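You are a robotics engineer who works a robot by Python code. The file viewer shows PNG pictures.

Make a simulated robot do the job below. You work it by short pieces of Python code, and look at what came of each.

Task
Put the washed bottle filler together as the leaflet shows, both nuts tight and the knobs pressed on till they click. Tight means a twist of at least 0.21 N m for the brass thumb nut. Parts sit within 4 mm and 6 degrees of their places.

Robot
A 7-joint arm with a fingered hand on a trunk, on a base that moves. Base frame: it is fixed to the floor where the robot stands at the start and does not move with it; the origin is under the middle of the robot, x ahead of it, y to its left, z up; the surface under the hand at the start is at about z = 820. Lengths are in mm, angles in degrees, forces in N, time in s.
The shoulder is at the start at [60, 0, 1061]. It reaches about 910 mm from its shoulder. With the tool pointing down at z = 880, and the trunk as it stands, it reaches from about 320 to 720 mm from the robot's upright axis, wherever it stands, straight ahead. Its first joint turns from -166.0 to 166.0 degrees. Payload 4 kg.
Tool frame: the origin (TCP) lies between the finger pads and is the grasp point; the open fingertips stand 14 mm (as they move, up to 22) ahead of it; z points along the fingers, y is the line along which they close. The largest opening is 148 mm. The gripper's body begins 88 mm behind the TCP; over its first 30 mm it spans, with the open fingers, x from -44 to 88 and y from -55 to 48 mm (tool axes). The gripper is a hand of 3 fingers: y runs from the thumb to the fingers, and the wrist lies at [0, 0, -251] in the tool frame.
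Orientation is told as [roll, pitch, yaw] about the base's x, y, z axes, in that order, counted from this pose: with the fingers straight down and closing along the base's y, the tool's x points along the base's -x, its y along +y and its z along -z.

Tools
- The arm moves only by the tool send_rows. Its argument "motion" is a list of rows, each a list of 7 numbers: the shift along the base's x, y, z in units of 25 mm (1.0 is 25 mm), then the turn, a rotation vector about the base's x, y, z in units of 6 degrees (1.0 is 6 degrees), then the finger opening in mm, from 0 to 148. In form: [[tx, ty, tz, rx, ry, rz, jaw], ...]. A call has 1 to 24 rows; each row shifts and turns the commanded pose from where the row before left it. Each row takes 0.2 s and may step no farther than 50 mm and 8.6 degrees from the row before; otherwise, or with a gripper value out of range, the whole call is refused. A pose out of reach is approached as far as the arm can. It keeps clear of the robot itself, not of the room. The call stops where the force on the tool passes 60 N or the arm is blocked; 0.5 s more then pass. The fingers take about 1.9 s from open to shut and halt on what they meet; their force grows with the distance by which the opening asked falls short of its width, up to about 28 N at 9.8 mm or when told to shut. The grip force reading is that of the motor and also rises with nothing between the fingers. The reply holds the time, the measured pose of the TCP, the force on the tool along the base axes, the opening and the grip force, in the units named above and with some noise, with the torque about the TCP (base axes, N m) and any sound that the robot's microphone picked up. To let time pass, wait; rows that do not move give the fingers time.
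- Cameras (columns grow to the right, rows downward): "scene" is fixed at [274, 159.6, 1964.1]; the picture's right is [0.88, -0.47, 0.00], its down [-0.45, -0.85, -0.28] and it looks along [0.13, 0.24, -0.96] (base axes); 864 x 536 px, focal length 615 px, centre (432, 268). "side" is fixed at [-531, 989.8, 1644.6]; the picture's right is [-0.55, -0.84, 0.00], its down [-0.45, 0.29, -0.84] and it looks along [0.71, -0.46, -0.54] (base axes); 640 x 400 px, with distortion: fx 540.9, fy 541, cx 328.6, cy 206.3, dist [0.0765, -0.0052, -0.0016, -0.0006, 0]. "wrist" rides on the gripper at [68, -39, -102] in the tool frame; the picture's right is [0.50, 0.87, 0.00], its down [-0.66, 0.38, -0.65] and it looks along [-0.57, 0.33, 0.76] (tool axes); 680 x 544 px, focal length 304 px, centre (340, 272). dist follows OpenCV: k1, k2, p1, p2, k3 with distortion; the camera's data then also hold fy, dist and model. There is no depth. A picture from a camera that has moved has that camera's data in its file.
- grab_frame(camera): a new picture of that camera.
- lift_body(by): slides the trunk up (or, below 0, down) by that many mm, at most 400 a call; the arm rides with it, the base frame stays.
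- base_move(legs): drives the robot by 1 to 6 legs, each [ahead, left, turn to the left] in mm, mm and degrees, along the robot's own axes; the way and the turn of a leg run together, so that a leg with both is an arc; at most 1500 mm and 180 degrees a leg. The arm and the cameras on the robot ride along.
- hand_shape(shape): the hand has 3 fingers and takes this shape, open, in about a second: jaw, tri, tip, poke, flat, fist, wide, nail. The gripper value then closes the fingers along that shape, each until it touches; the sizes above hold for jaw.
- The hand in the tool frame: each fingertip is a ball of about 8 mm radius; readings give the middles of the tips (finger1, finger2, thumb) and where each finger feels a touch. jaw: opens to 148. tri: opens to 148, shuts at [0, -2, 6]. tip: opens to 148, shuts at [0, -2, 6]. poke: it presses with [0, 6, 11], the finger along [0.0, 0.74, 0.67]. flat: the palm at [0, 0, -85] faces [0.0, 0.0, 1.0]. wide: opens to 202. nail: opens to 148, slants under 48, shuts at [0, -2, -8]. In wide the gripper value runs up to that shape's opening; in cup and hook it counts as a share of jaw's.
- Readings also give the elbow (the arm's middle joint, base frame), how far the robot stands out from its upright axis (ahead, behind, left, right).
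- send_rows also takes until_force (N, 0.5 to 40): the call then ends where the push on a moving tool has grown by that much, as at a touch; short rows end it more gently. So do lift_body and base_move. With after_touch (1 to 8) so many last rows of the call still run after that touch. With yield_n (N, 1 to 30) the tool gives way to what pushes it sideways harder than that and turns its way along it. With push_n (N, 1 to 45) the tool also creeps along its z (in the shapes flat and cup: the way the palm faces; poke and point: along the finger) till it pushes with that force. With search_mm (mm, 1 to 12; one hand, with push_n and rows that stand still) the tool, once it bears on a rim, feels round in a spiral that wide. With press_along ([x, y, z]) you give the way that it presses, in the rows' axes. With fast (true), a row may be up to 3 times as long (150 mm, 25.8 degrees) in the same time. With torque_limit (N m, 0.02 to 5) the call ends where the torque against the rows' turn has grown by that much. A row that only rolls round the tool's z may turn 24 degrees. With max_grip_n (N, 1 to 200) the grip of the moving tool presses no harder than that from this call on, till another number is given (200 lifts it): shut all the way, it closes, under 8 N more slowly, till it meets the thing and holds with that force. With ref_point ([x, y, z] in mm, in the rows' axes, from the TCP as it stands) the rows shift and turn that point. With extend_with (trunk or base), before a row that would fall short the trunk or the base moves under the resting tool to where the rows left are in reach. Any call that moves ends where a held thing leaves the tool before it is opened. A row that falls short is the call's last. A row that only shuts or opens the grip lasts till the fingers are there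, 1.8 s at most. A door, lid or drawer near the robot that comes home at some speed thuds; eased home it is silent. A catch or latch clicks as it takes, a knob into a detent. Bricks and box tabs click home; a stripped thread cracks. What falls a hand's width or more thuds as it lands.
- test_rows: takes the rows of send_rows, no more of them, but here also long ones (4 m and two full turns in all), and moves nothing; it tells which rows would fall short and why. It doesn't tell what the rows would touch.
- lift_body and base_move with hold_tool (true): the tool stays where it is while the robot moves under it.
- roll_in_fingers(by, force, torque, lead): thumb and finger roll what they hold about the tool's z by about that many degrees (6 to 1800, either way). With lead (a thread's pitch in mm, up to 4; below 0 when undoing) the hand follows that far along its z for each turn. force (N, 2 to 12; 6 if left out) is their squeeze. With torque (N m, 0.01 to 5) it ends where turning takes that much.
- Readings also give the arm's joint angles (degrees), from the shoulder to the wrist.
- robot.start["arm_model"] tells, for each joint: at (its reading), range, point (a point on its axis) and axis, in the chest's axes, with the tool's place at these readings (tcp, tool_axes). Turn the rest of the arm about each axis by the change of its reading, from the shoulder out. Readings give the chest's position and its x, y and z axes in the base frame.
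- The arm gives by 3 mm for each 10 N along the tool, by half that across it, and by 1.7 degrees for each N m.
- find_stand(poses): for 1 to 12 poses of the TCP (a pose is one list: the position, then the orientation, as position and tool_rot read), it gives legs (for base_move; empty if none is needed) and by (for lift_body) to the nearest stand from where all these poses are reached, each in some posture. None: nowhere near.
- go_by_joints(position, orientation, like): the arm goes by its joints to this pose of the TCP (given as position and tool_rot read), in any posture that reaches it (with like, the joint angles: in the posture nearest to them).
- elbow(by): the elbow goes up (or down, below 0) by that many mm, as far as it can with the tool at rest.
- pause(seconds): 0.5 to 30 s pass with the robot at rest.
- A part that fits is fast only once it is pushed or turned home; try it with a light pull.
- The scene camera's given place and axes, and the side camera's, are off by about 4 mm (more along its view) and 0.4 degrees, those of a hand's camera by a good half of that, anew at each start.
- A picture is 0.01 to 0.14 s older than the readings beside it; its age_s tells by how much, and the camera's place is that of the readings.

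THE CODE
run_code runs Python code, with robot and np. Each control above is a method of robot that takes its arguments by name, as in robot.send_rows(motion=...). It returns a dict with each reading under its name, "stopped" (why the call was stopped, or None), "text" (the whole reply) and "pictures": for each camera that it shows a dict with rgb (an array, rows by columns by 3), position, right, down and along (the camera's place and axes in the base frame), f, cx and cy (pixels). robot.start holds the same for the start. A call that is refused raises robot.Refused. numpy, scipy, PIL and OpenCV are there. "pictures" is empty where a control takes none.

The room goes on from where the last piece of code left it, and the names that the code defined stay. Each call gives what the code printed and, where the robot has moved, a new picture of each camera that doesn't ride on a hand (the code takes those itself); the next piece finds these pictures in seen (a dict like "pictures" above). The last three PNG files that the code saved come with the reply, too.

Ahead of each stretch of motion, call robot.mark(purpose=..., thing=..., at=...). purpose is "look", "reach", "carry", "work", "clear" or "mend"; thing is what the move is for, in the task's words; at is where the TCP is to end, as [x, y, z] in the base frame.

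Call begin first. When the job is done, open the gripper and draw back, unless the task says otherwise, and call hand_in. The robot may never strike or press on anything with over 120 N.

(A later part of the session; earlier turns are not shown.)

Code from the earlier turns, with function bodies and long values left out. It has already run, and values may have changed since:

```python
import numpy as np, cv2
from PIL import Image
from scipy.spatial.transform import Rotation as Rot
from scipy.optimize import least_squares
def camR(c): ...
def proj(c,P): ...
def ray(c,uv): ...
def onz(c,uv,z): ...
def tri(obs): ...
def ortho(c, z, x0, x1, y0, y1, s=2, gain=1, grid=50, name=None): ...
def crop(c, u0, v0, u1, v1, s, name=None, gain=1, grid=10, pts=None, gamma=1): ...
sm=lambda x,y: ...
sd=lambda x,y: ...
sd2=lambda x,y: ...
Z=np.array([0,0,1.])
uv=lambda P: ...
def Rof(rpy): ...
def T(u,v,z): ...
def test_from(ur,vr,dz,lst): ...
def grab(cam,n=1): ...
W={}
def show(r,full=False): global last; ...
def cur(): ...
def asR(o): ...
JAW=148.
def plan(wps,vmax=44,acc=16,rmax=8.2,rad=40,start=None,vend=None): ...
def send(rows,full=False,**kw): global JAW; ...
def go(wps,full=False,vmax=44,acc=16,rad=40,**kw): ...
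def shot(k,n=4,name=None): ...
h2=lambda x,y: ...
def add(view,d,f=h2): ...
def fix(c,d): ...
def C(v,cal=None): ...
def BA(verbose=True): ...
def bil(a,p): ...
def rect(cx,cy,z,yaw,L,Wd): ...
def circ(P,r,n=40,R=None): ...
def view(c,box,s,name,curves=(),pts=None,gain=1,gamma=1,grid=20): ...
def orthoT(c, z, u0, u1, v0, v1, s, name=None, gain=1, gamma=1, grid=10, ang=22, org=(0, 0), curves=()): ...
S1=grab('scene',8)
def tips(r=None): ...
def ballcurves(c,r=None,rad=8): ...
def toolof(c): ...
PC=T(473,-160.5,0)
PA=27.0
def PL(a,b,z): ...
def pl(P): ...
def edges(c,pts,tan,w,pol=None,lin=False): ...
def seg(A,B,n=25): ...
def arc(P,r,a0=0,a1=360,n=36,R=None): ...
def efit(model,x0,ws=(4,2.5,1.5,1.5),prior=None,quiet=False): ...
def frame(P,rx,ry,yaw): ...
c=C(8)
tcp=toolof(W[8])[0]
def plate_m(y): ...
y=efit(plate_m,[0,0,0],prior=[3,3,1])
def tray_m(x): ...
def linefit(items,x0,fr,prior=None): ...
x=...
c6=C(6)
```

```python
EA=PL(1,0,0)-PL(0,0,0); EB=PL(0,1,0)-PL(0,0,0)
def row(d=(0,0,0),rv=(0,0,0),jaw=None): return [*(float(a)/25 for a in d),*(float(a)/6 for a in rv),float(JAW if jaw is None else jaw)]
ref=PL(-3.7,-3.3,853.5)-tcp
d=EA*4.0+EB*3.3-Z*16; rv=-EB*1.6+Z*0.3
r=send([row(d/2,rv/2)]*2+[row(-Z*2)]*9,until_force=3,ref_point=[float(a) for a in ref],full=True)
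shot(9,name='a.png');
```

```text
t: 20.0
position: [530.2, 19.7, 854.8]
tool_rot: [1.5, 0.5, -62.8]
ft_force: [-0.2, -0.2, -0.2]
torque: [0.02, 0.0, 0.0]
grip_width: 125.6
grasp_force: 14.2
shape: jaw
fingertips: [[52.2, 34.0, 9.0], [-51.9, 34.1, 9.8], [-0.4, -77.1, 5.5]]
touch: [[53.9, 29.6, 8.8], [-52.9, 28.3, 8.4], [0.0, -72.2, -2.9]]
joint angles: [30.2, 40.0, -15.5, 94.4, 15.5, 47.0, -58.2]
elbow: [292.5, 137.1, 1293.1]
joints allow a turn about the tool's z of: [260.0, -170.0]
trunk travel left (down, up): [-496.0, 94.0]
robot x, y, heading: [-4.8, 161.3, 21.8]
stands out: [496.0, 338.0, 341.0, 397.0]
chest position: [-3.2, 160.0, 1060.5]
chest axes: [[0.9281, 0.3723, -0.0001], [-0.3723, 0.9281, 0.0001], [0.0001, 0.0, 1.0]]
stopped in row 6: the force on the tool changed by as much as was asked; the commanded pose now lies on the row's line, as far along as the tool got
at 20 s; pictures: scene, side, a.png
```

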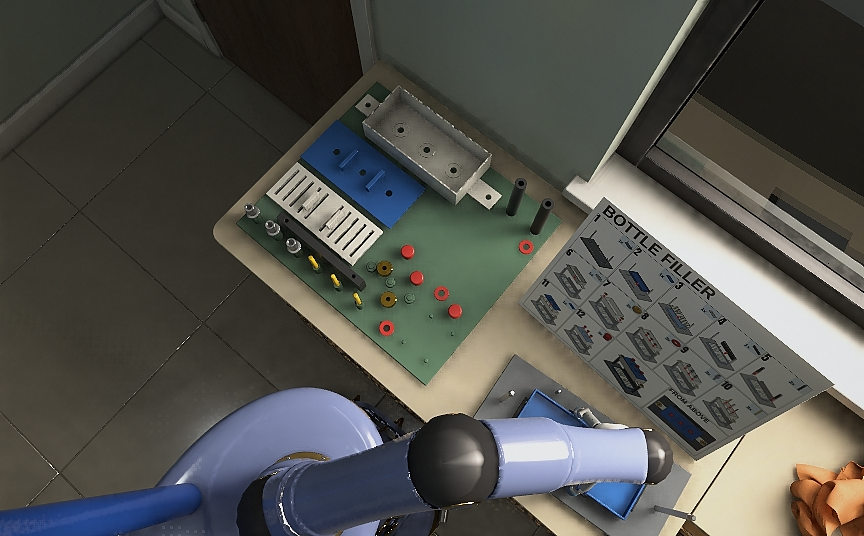

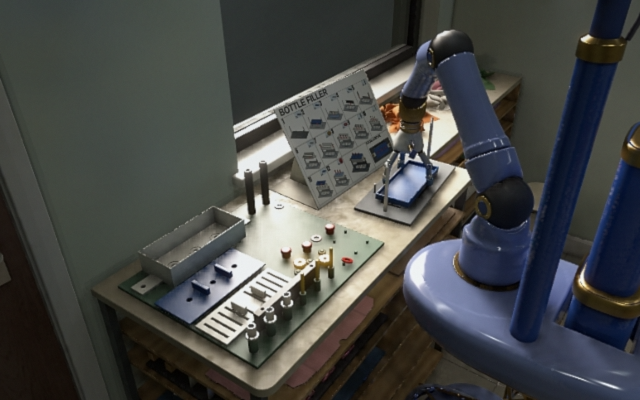

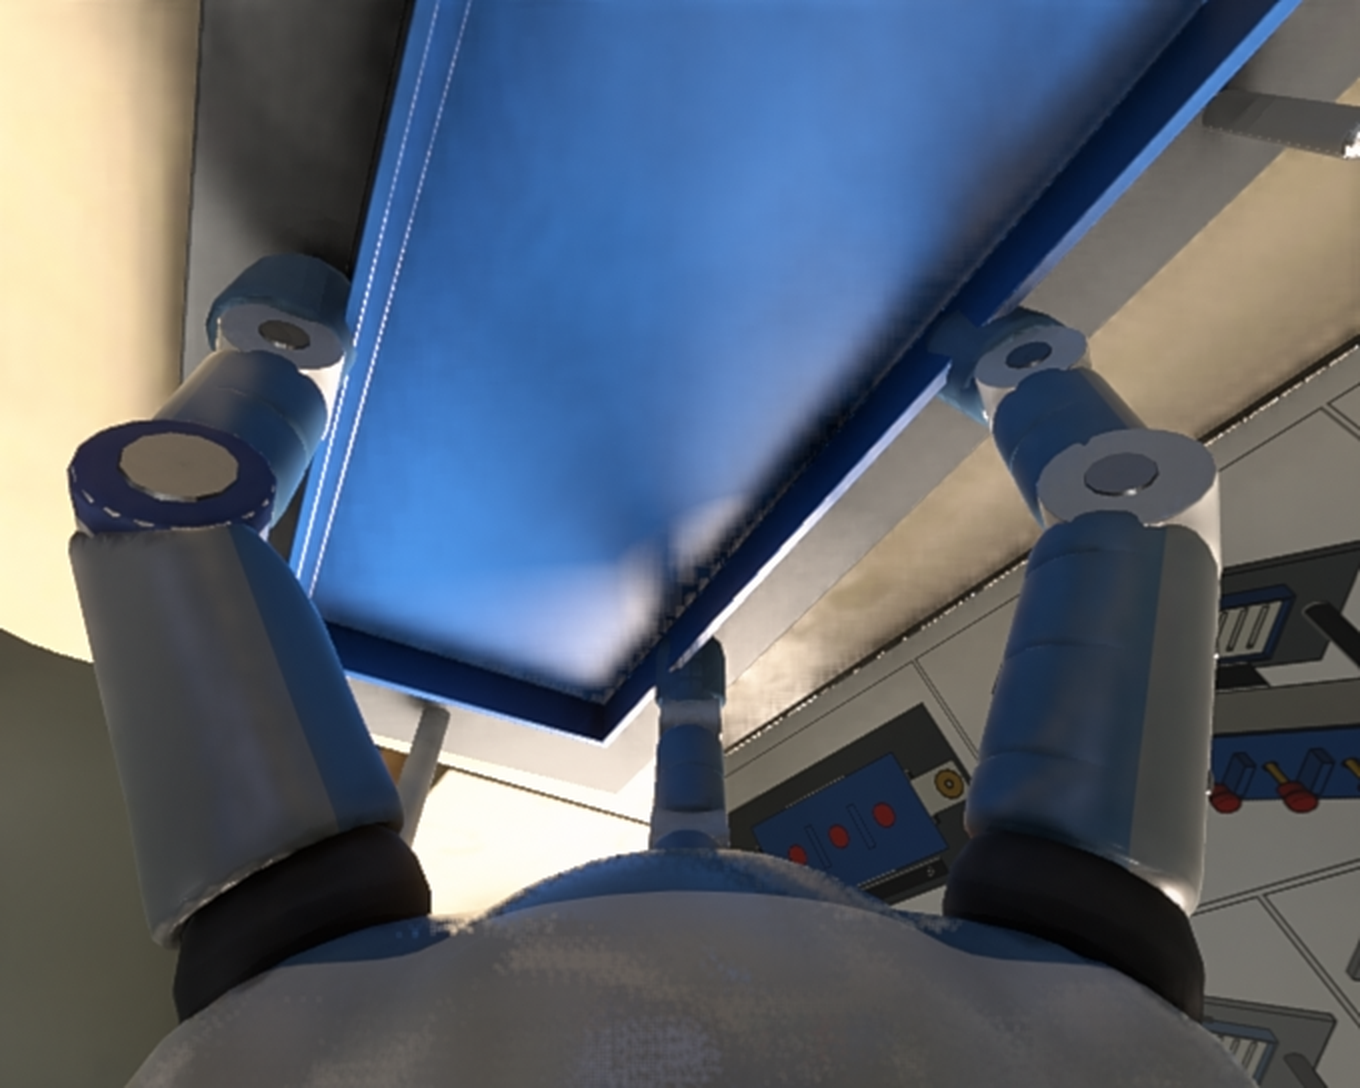

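```python
c=C(9); tcp=toolof(W[9])[0]; print('tcp',pl(tcp),pl(cur()[0]))
x=linefit([(c,(-50,35),(-50,-45),[(208,0),(173.5,155),(146,282)]),(c,(50,80),(50,-45),[(651.5,0),(509,154),(380,293),(304,372)]),(c,(-30,-120),(50,-120),[(174,341),(302,372)])],[-3,0,858,0,0,0],lambda x:frame(PL(*x[:3]),x[3],x[4],PA+x[5]))
def ribs(z0=826,h=4,da=0,db=0):
    out=[]
    for (a,b,L,Wd) in [(54,0,100,4),(-54,0,100,4),(0,124,4,60),(0,-124,4,60)]:
        out.append(rect(*PL(a+da,b+db,0)[:2],z0+h,PA,L,Wd))
    return out
plate=lambda z=826,da=0,db=0:rect(*PL(da,db,0)[:2],z,PA,370,170)
view(c,(60,0,680,440),2.6,'a.png',curves=ribs()+[plate(),circ(PL(69,85,857),2.5),circ(PL(69,85,826),2.5),circ(PL(0,-160,826),4)],gamma=0.6)
f=frame(PL(*x[:3]),x[3],x[4],PA+x[5]); rim=[f(-50,120),f(-50,-120),f(50,-120),f(50,120),f(-50,120)]
view(C(grab('scene',6)),(460,350,720,536),6,'b.png',curves=ribs()+[plate(),rim],gamma=0.8)
view(C(grab('side',6)),(345,140,465,235),12,'c.png',curves=ribs()+[plate(),rim],gamma=0.8)
```

```text
tcp [ 21.52 -20.82 853.75] [ 24.14 -22.04 854.8 ]
linefit [ 1.1800e+00 -5.0000e-02  8.5085e+02  6.7000e-01  1.7600e+00  6.0000e-02] [-0.1  0.3 -0.2  0.4 -0.4 -0.9  0.8 -0.   0. ]
at 20 s; pictures: a.png, b.png, c.png
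```

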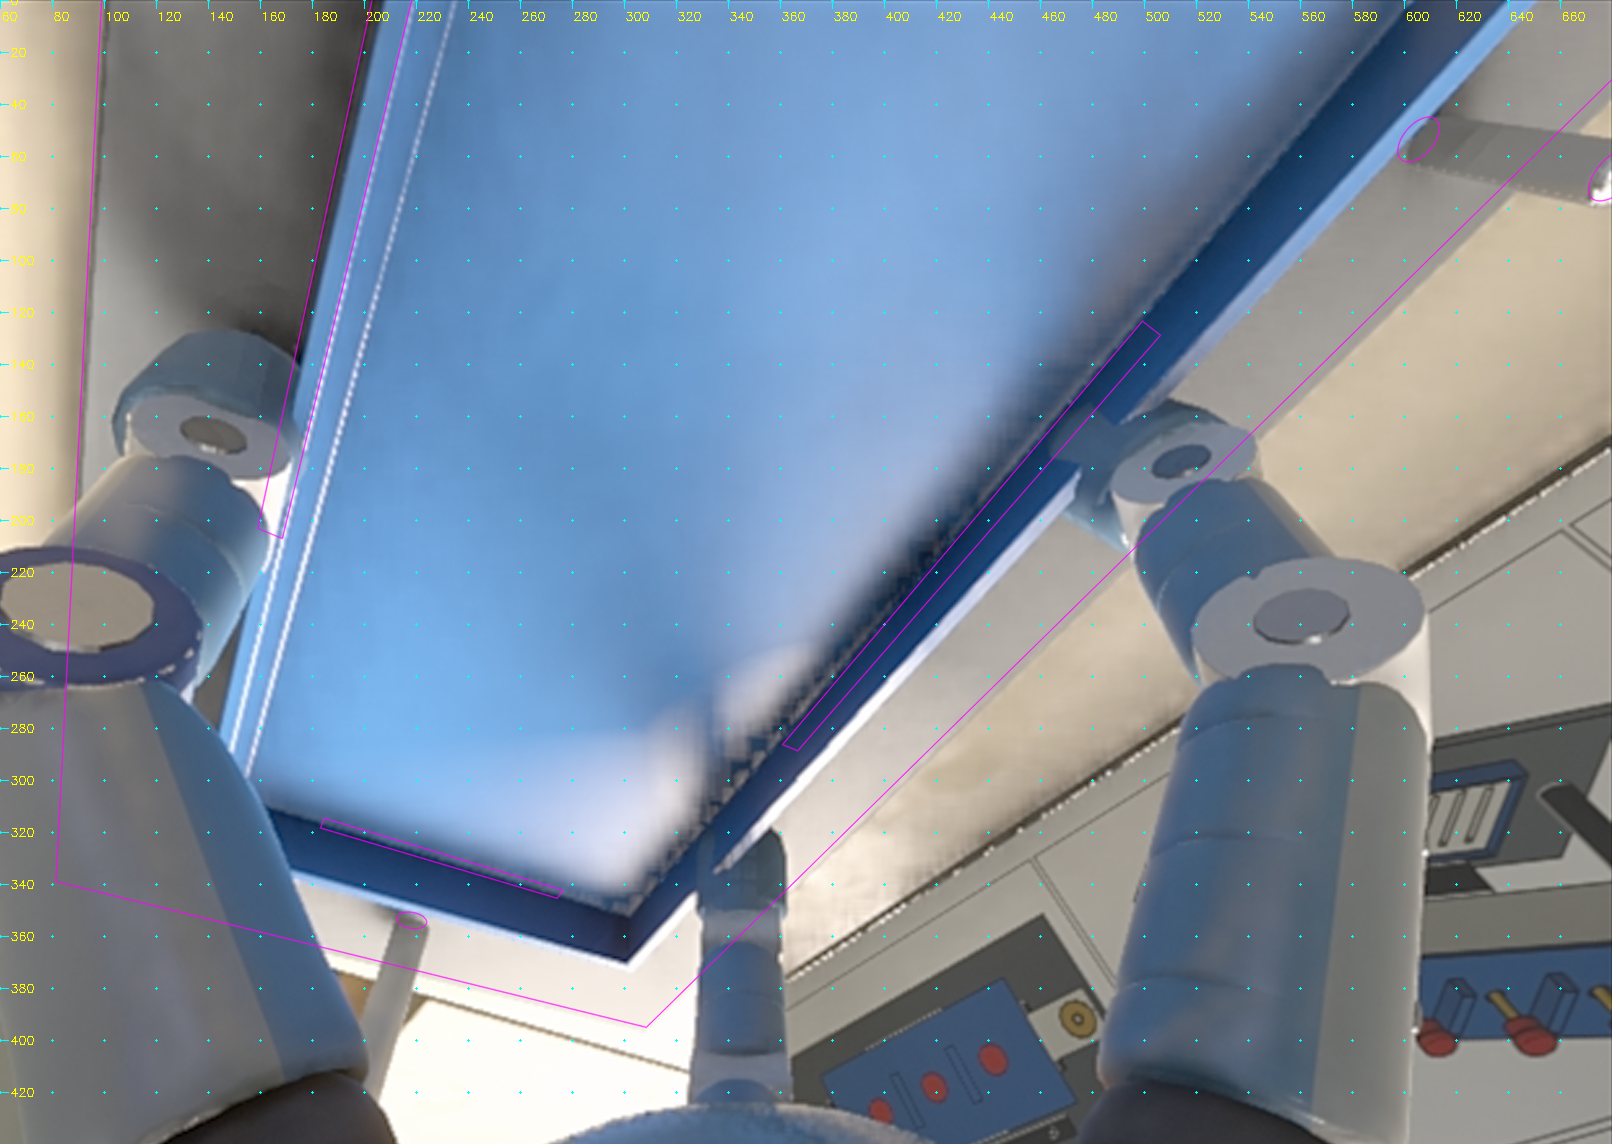

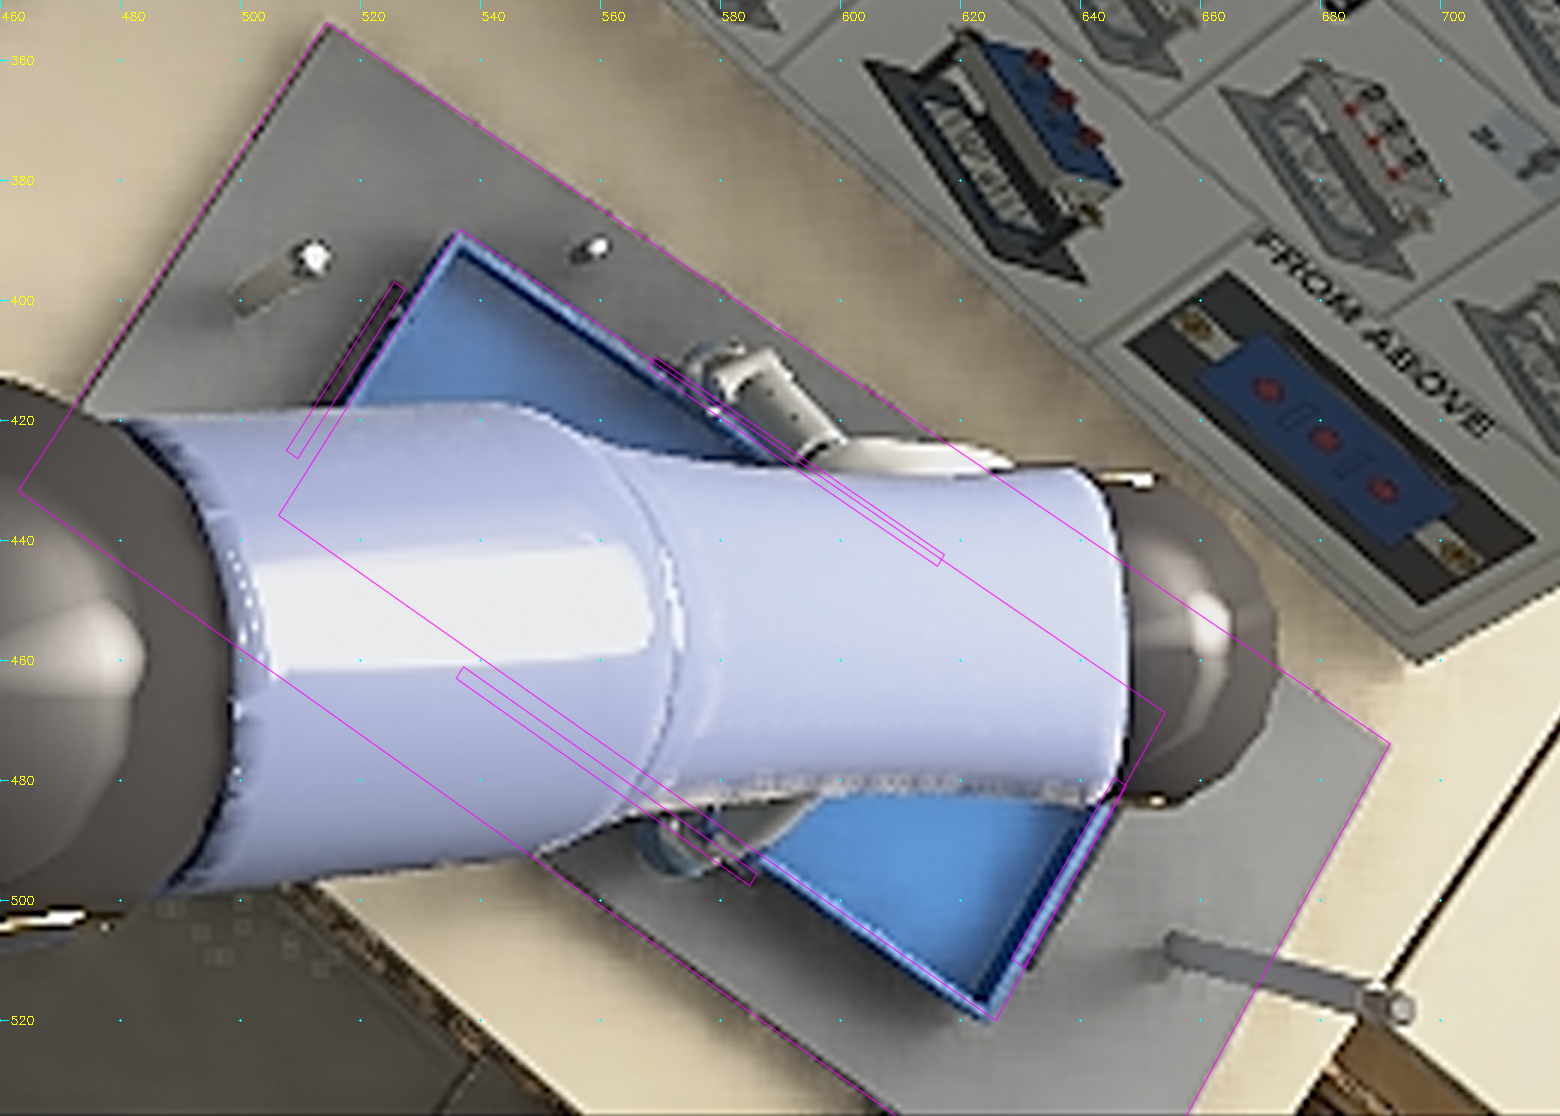

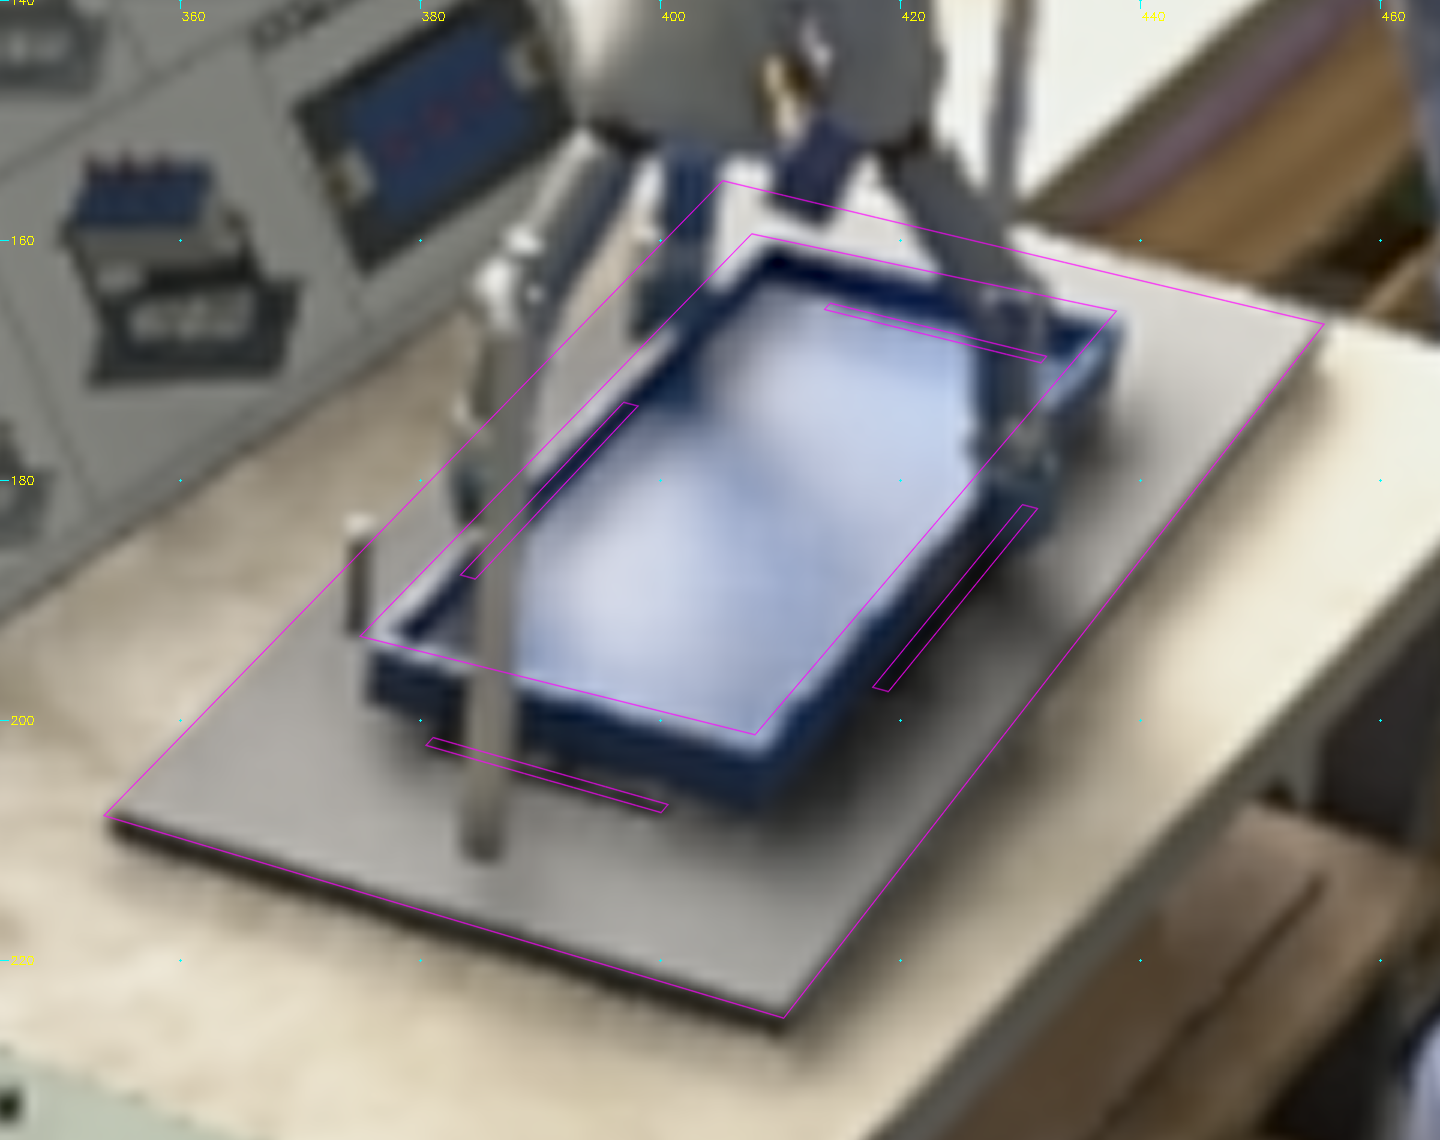

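```python
S9=C(grab('scene',10)); D9=C(grab('side',10))
ims=[orthoT(C(S1),830,-75,75,-140,140,5.5,None,gamma=0.8,ang=27,org=PC[:2]),orthoT(S9,848,-75,75,-140,140,5.5,None,gamma=0.8,ang=27,org=PC[:2])]
Image.fromarray(np.vstack(ims)).save('a.png')
ims=[orthoT(C('S'),840,570,700,105,375,5.5,None,gamma=0.8),orthoT(C('D'),840,570,700,105,375,5.5,None,gamma=0.8)]
Image.fromarray(np.vstack(ims)).save('b.png')
ims=[orthoT(C('D'),830,-75,75,-140,140,5.5,None,gamma=0.8,ang=27,org=PC[:2]),orthoT(D9,848,-75,75,-140,140,5.5,None,gamma=0.8,ang=27,org=PC[:2])]
Image.fromarray(np.vstack(ims)).save('c.png')
```

```text
at 20 s; pictures: a.png, b.png, c.png
```

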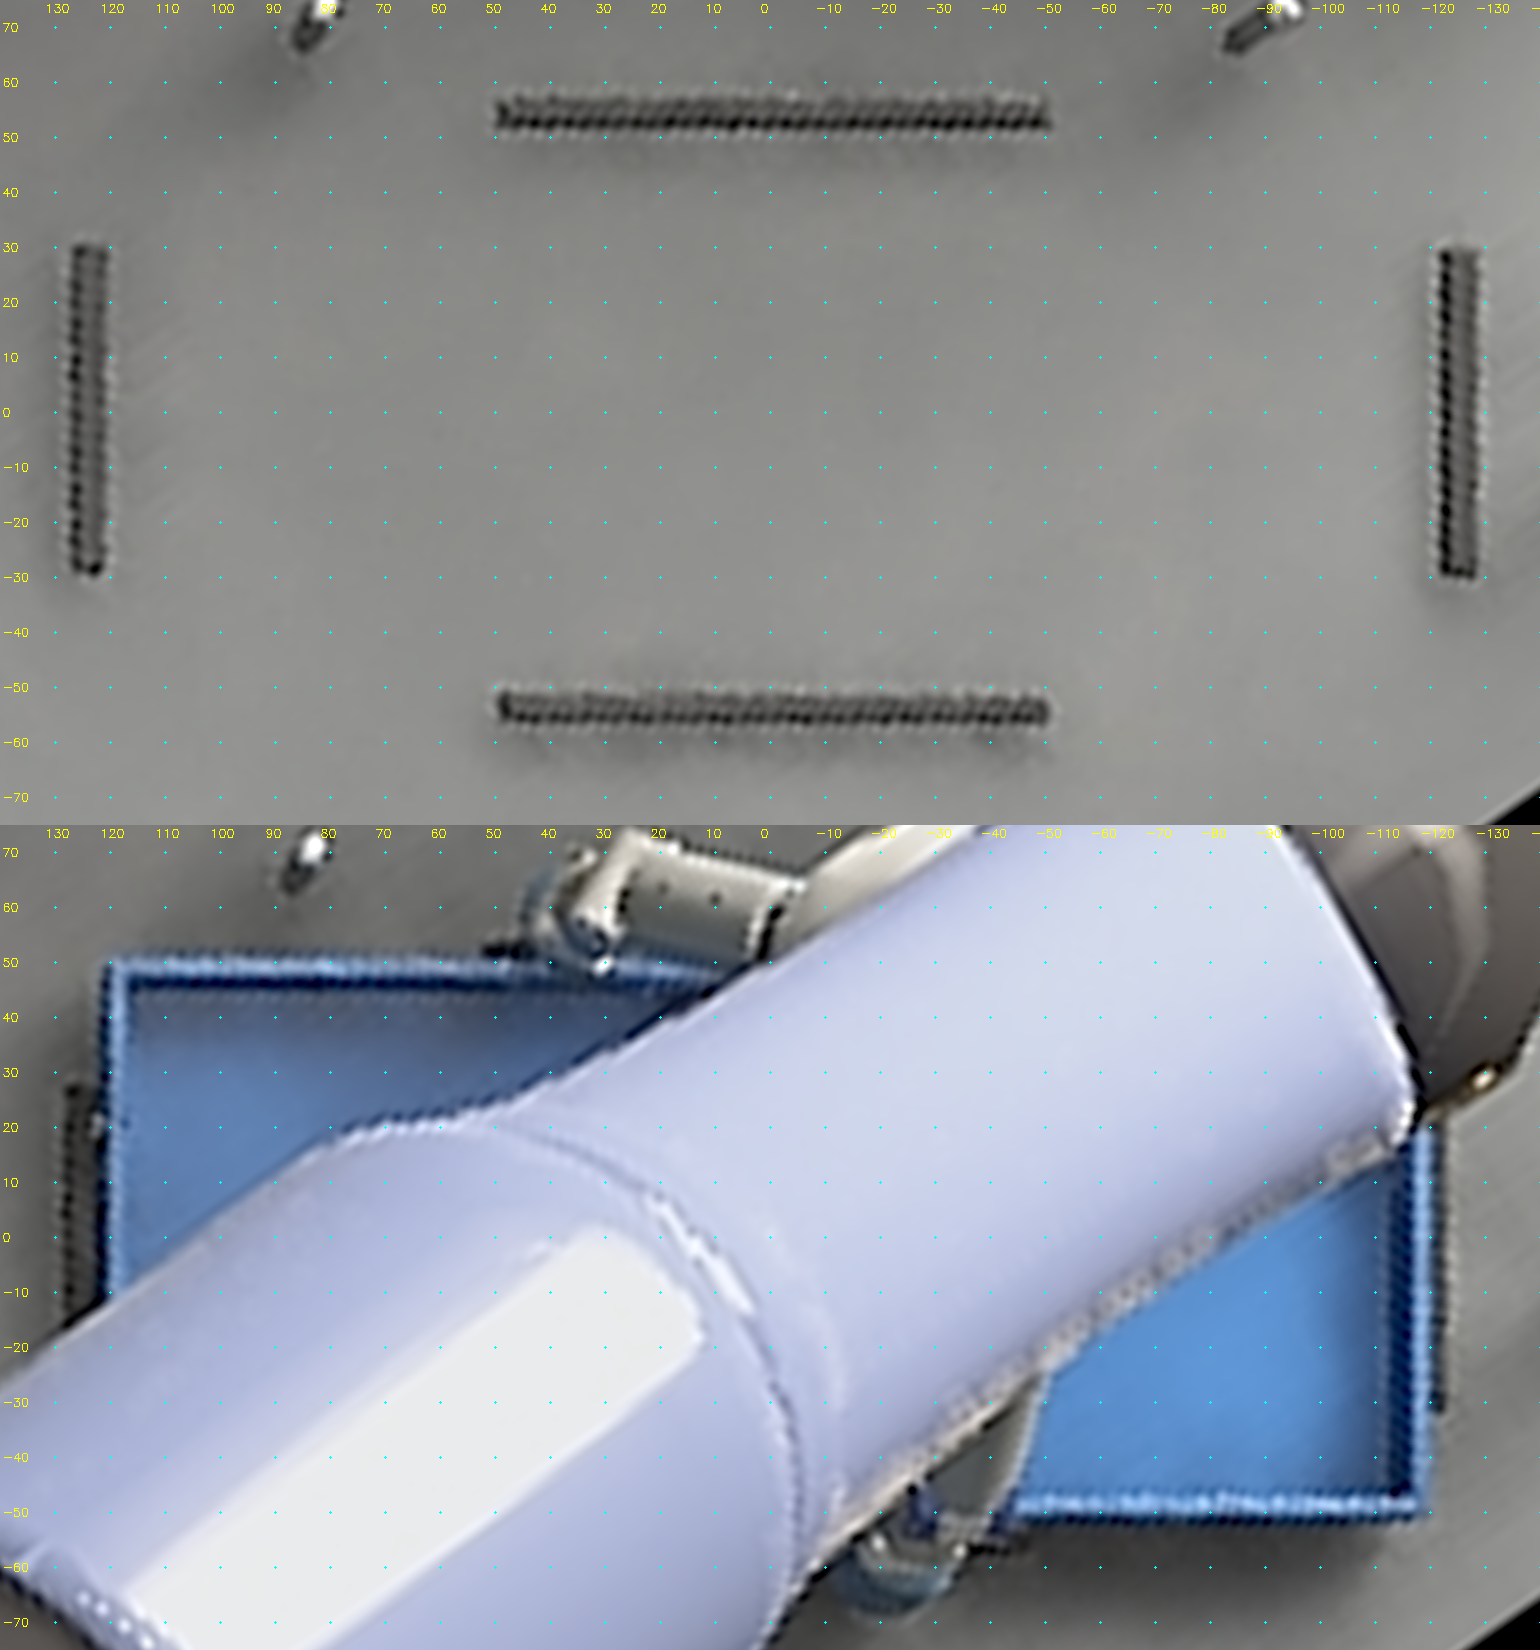

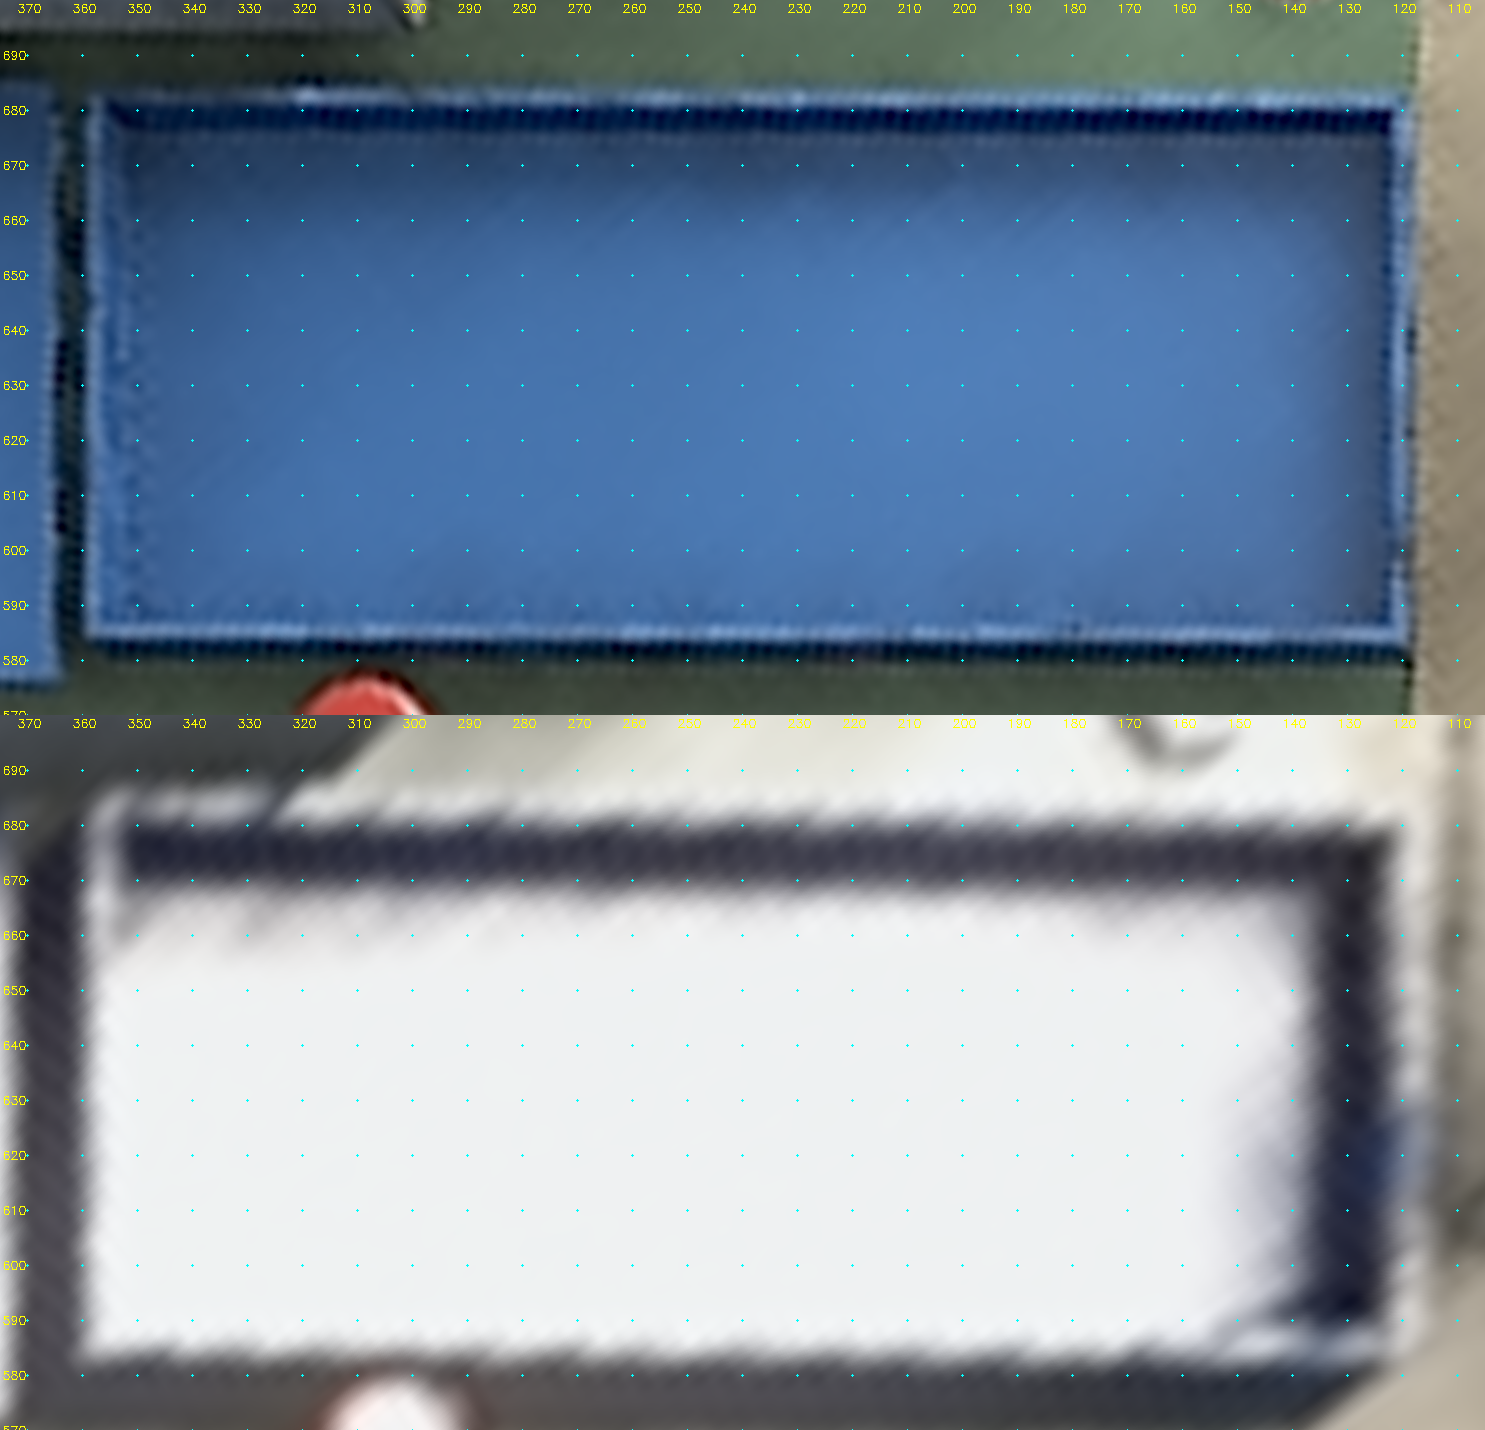

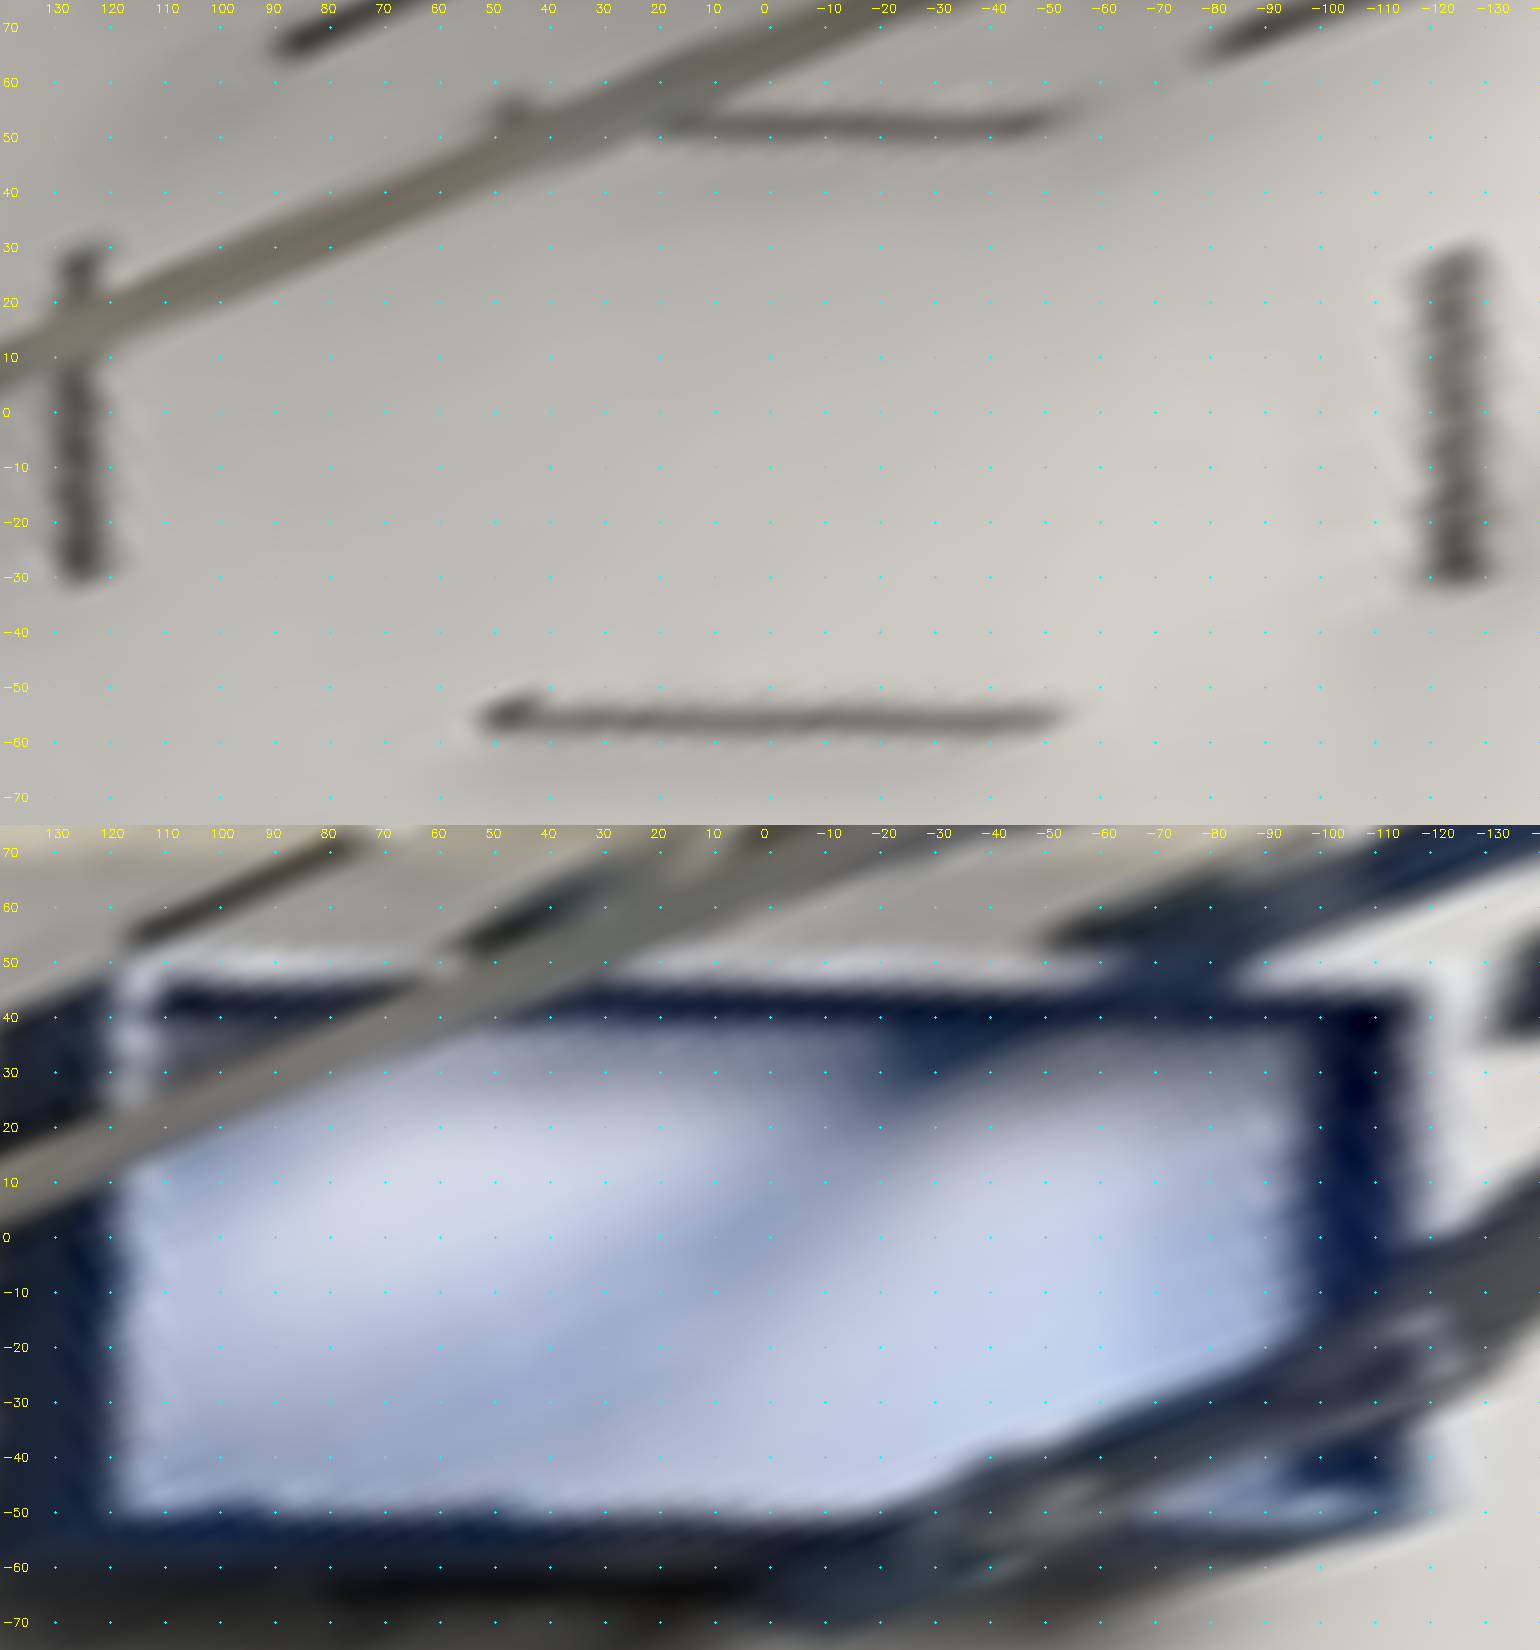

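```python
r=send([row(-EB*1.0-EA*0.2)]+[row(-Z*1.5)]*6,until_force=4,full=True)
```

```text
t: 21.4
position: [530.2, 19.2, 854.5]
tool_rot: [1.5, 0.5, -62.8]
ft_force: [0.2, 0.4, -0.3]
torque: [0.07, -0.02, -0.01]
grip_width: 125.0
grasp_force: 15.0
shape: jaw
fingertips: [[52.2, 34.0, 9.0], [-51.9, 34.1, 9.8], [-0.4, -77.1, 5.5]]
touch: [[54.4, 29.9, 8.0], [-52.3, 27.2, 8.9], [-0.2, -71.9, -3.0]]
joint angles: [30.3, 40.1, -15.5, 94.3, 15.5, 47.0, -58.2]
elbow: [290.8, 137.6, 1295.2]
joints allow a turn about the tool's z of: [260.0, -170.0]
trunk travel left (down, up): [-496.0, 94.0]
robot x, y, heading: [-4.8, 161.3, 21.8]
stands out: [496.0, 338.0, 341.0, 398.0]
chest position: [-3.3, 160.0, 1060.5]
chest axes: [[0.9281, 0.3723, 0.0], [-0.3723, 0.9281, 0.0], [0.0, 0.0, 1.0]]
stopped in row 4: the force on the tool changed by as much as was asked; the commanded pose now lies on the row's line, as far along as the tool got
at 21 s; pictures: scene, side
```

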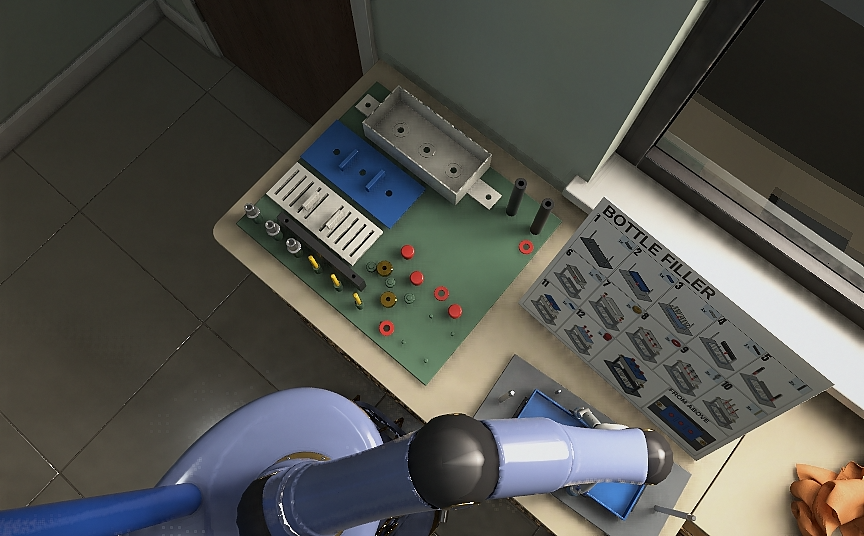

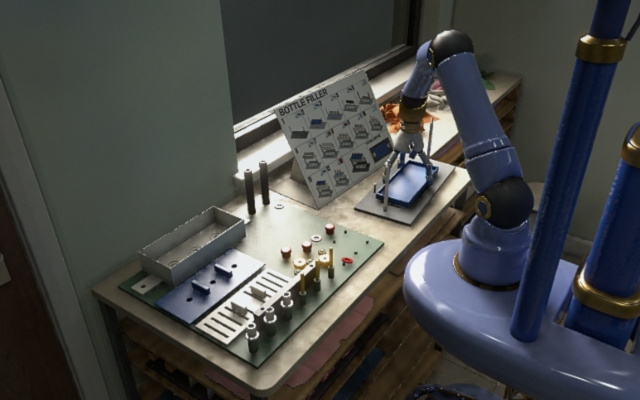

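```python
r=send([row()]*4,push_n=4,full=True)
def contact(r,zoff,F0=(0,0,0),M0=(0,0,0)):
    F=np.array(r['ft_force'])-F0; M=(np.array(r['torque'])-M0)*1000
    # r x F = M with r_z = zoff
    x=(zoff*F[0]-M[1])/F[2]; y=(M[0]+zoff*F[1])/F[2]
    return np.array(r['position'])+[x,y,zoff]
print(pl(contact(r,-22,(0,0,-0.7),(0,-0.02,0))))
```

```text
t: 22.3
position: [528.5, 19.2, 852.5]
tool_rot: [1.6, 0.7, -62.7]
ft_force: [-1.0, 0.3, 3.3]
mean force: [-0.08, -0.25, 2.07]
torque: [0.21, -0.03, 0.03]
grip_width: 125.0
grasp_force: 14.9
shape: jaw
fingertips: [[52.2, 34.0, 9.0], [-51.9, 34.1, 9.8], [-0.4, -77.1, 5.5]]
touch: [[53.7, 29.0, 8.5], [-51.0, 27.9, 8.3], [-0.6, -71.9, -1.8]]
joint angles: [30.5, 40.2, -15.3, 94.2, 15.7, 47.1, -58.4]
elbow: [290.6, 134.9, 1296.6]
joints allow a turn about the tool's z of: [260.0, -170.0]
trunk travel left (down, up): [-496.0, 94.0]
robot x, y, heading: [-4.8, 161.3, 21.8]
stands out: [496.0, 338.0, 341.0, 398.0]
chest position: [-3.4, 160.0, 1060.5]
chest axes: [[0.9281, 0.3723, 0.0001], [-0.3723, 0.9281, 0.0], [-0.0001, 0.0, 1.0]]
[ 52.62  19.96 830.5 ]
at 22 s; pictures: scene, side
```

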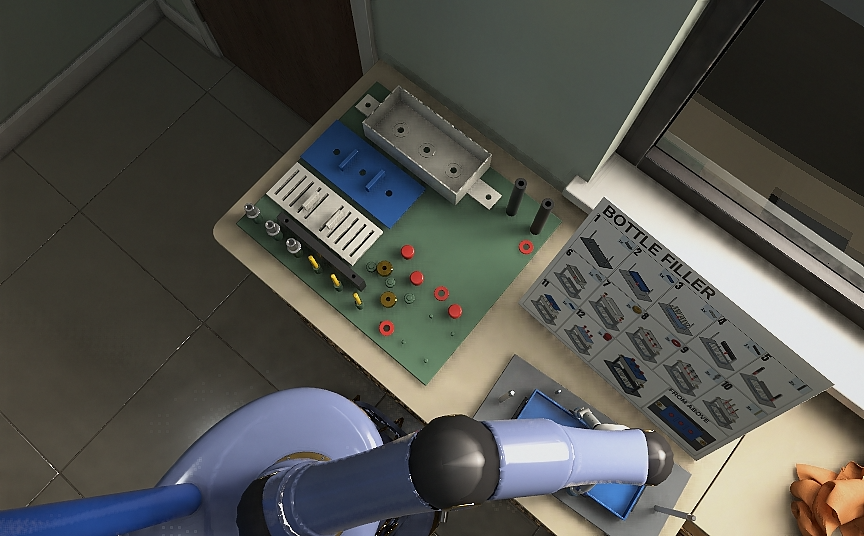

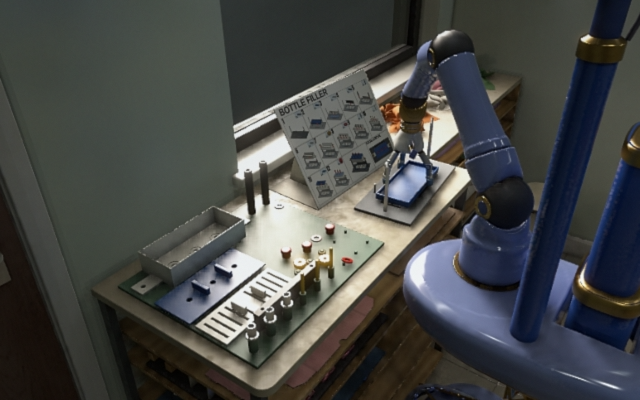

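```python
robot.mark(purpose='clear',thing='drip tray',at=list(cur()[0]))
r=send([row(Z*0.6-EA*0.4,jaw=128),row(-EA*0.4,jaw=134),row(jaw=140),row(jaw=148),row(jaw=148)],full=True)
shot(10,name='a.png');
S9=C(grab('scene',10)); D9=C(grab('side',10))
ims=[orthoT(S9,842.5,-75,75,-140,140,5.5,None,gamma=0.8,ang=27,org=PC[:2]),orthoT(D9,842.5,-75,75,-140,140,5.5,None,gamma=0.8,ang=27,org=PC[:2])]
Image.fromarray(np.vstack(ims)).save('b.png')
```

```text
t: 24.4
position: [527.8, 17.8, 851.5]
tool_rot: [1.5, 0.2, -62.8]
ft_force: [-0.4, -0.1, -0.3]
mean force: [0.06, 0.07, -0.21]
torque: [0.02, 0.01, -0.02]
grip_width: 147.4
grasp_force: 0.1
shape: jaw
fingertips: [[70.6, 41.1, 5.2], [-71.3, 41.0, 5.2], [-0.3, -81.5, 5.8]]
touch: [-, [-64.8, 45.9, -5.0], -]
joint angles: [30.3, 40.0, -15.5, 94.7, 15.5, 46.4, -58.3]
elbow: [293.9, 137.3, 1296.7]
joints allow a turn about the tool's z of: [260.0, -170.0]
trunk travel left (down, up): [-496.0, 94.0]
robot x, y, heading: [-4.8, 161.3, 21.8]
stands out: [501.0, 338.0, 341.0, 408.0]
chest position: [-3.2, 160.0, 1060.5]
chest axes: [[0.9281, 0.3723, -0.0001], [-0.3723, 0.9281, 0.0001], [0.0001, 0.0, 1.0]]
at 24 s; pictures: scene, side, a.png, b.png
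```

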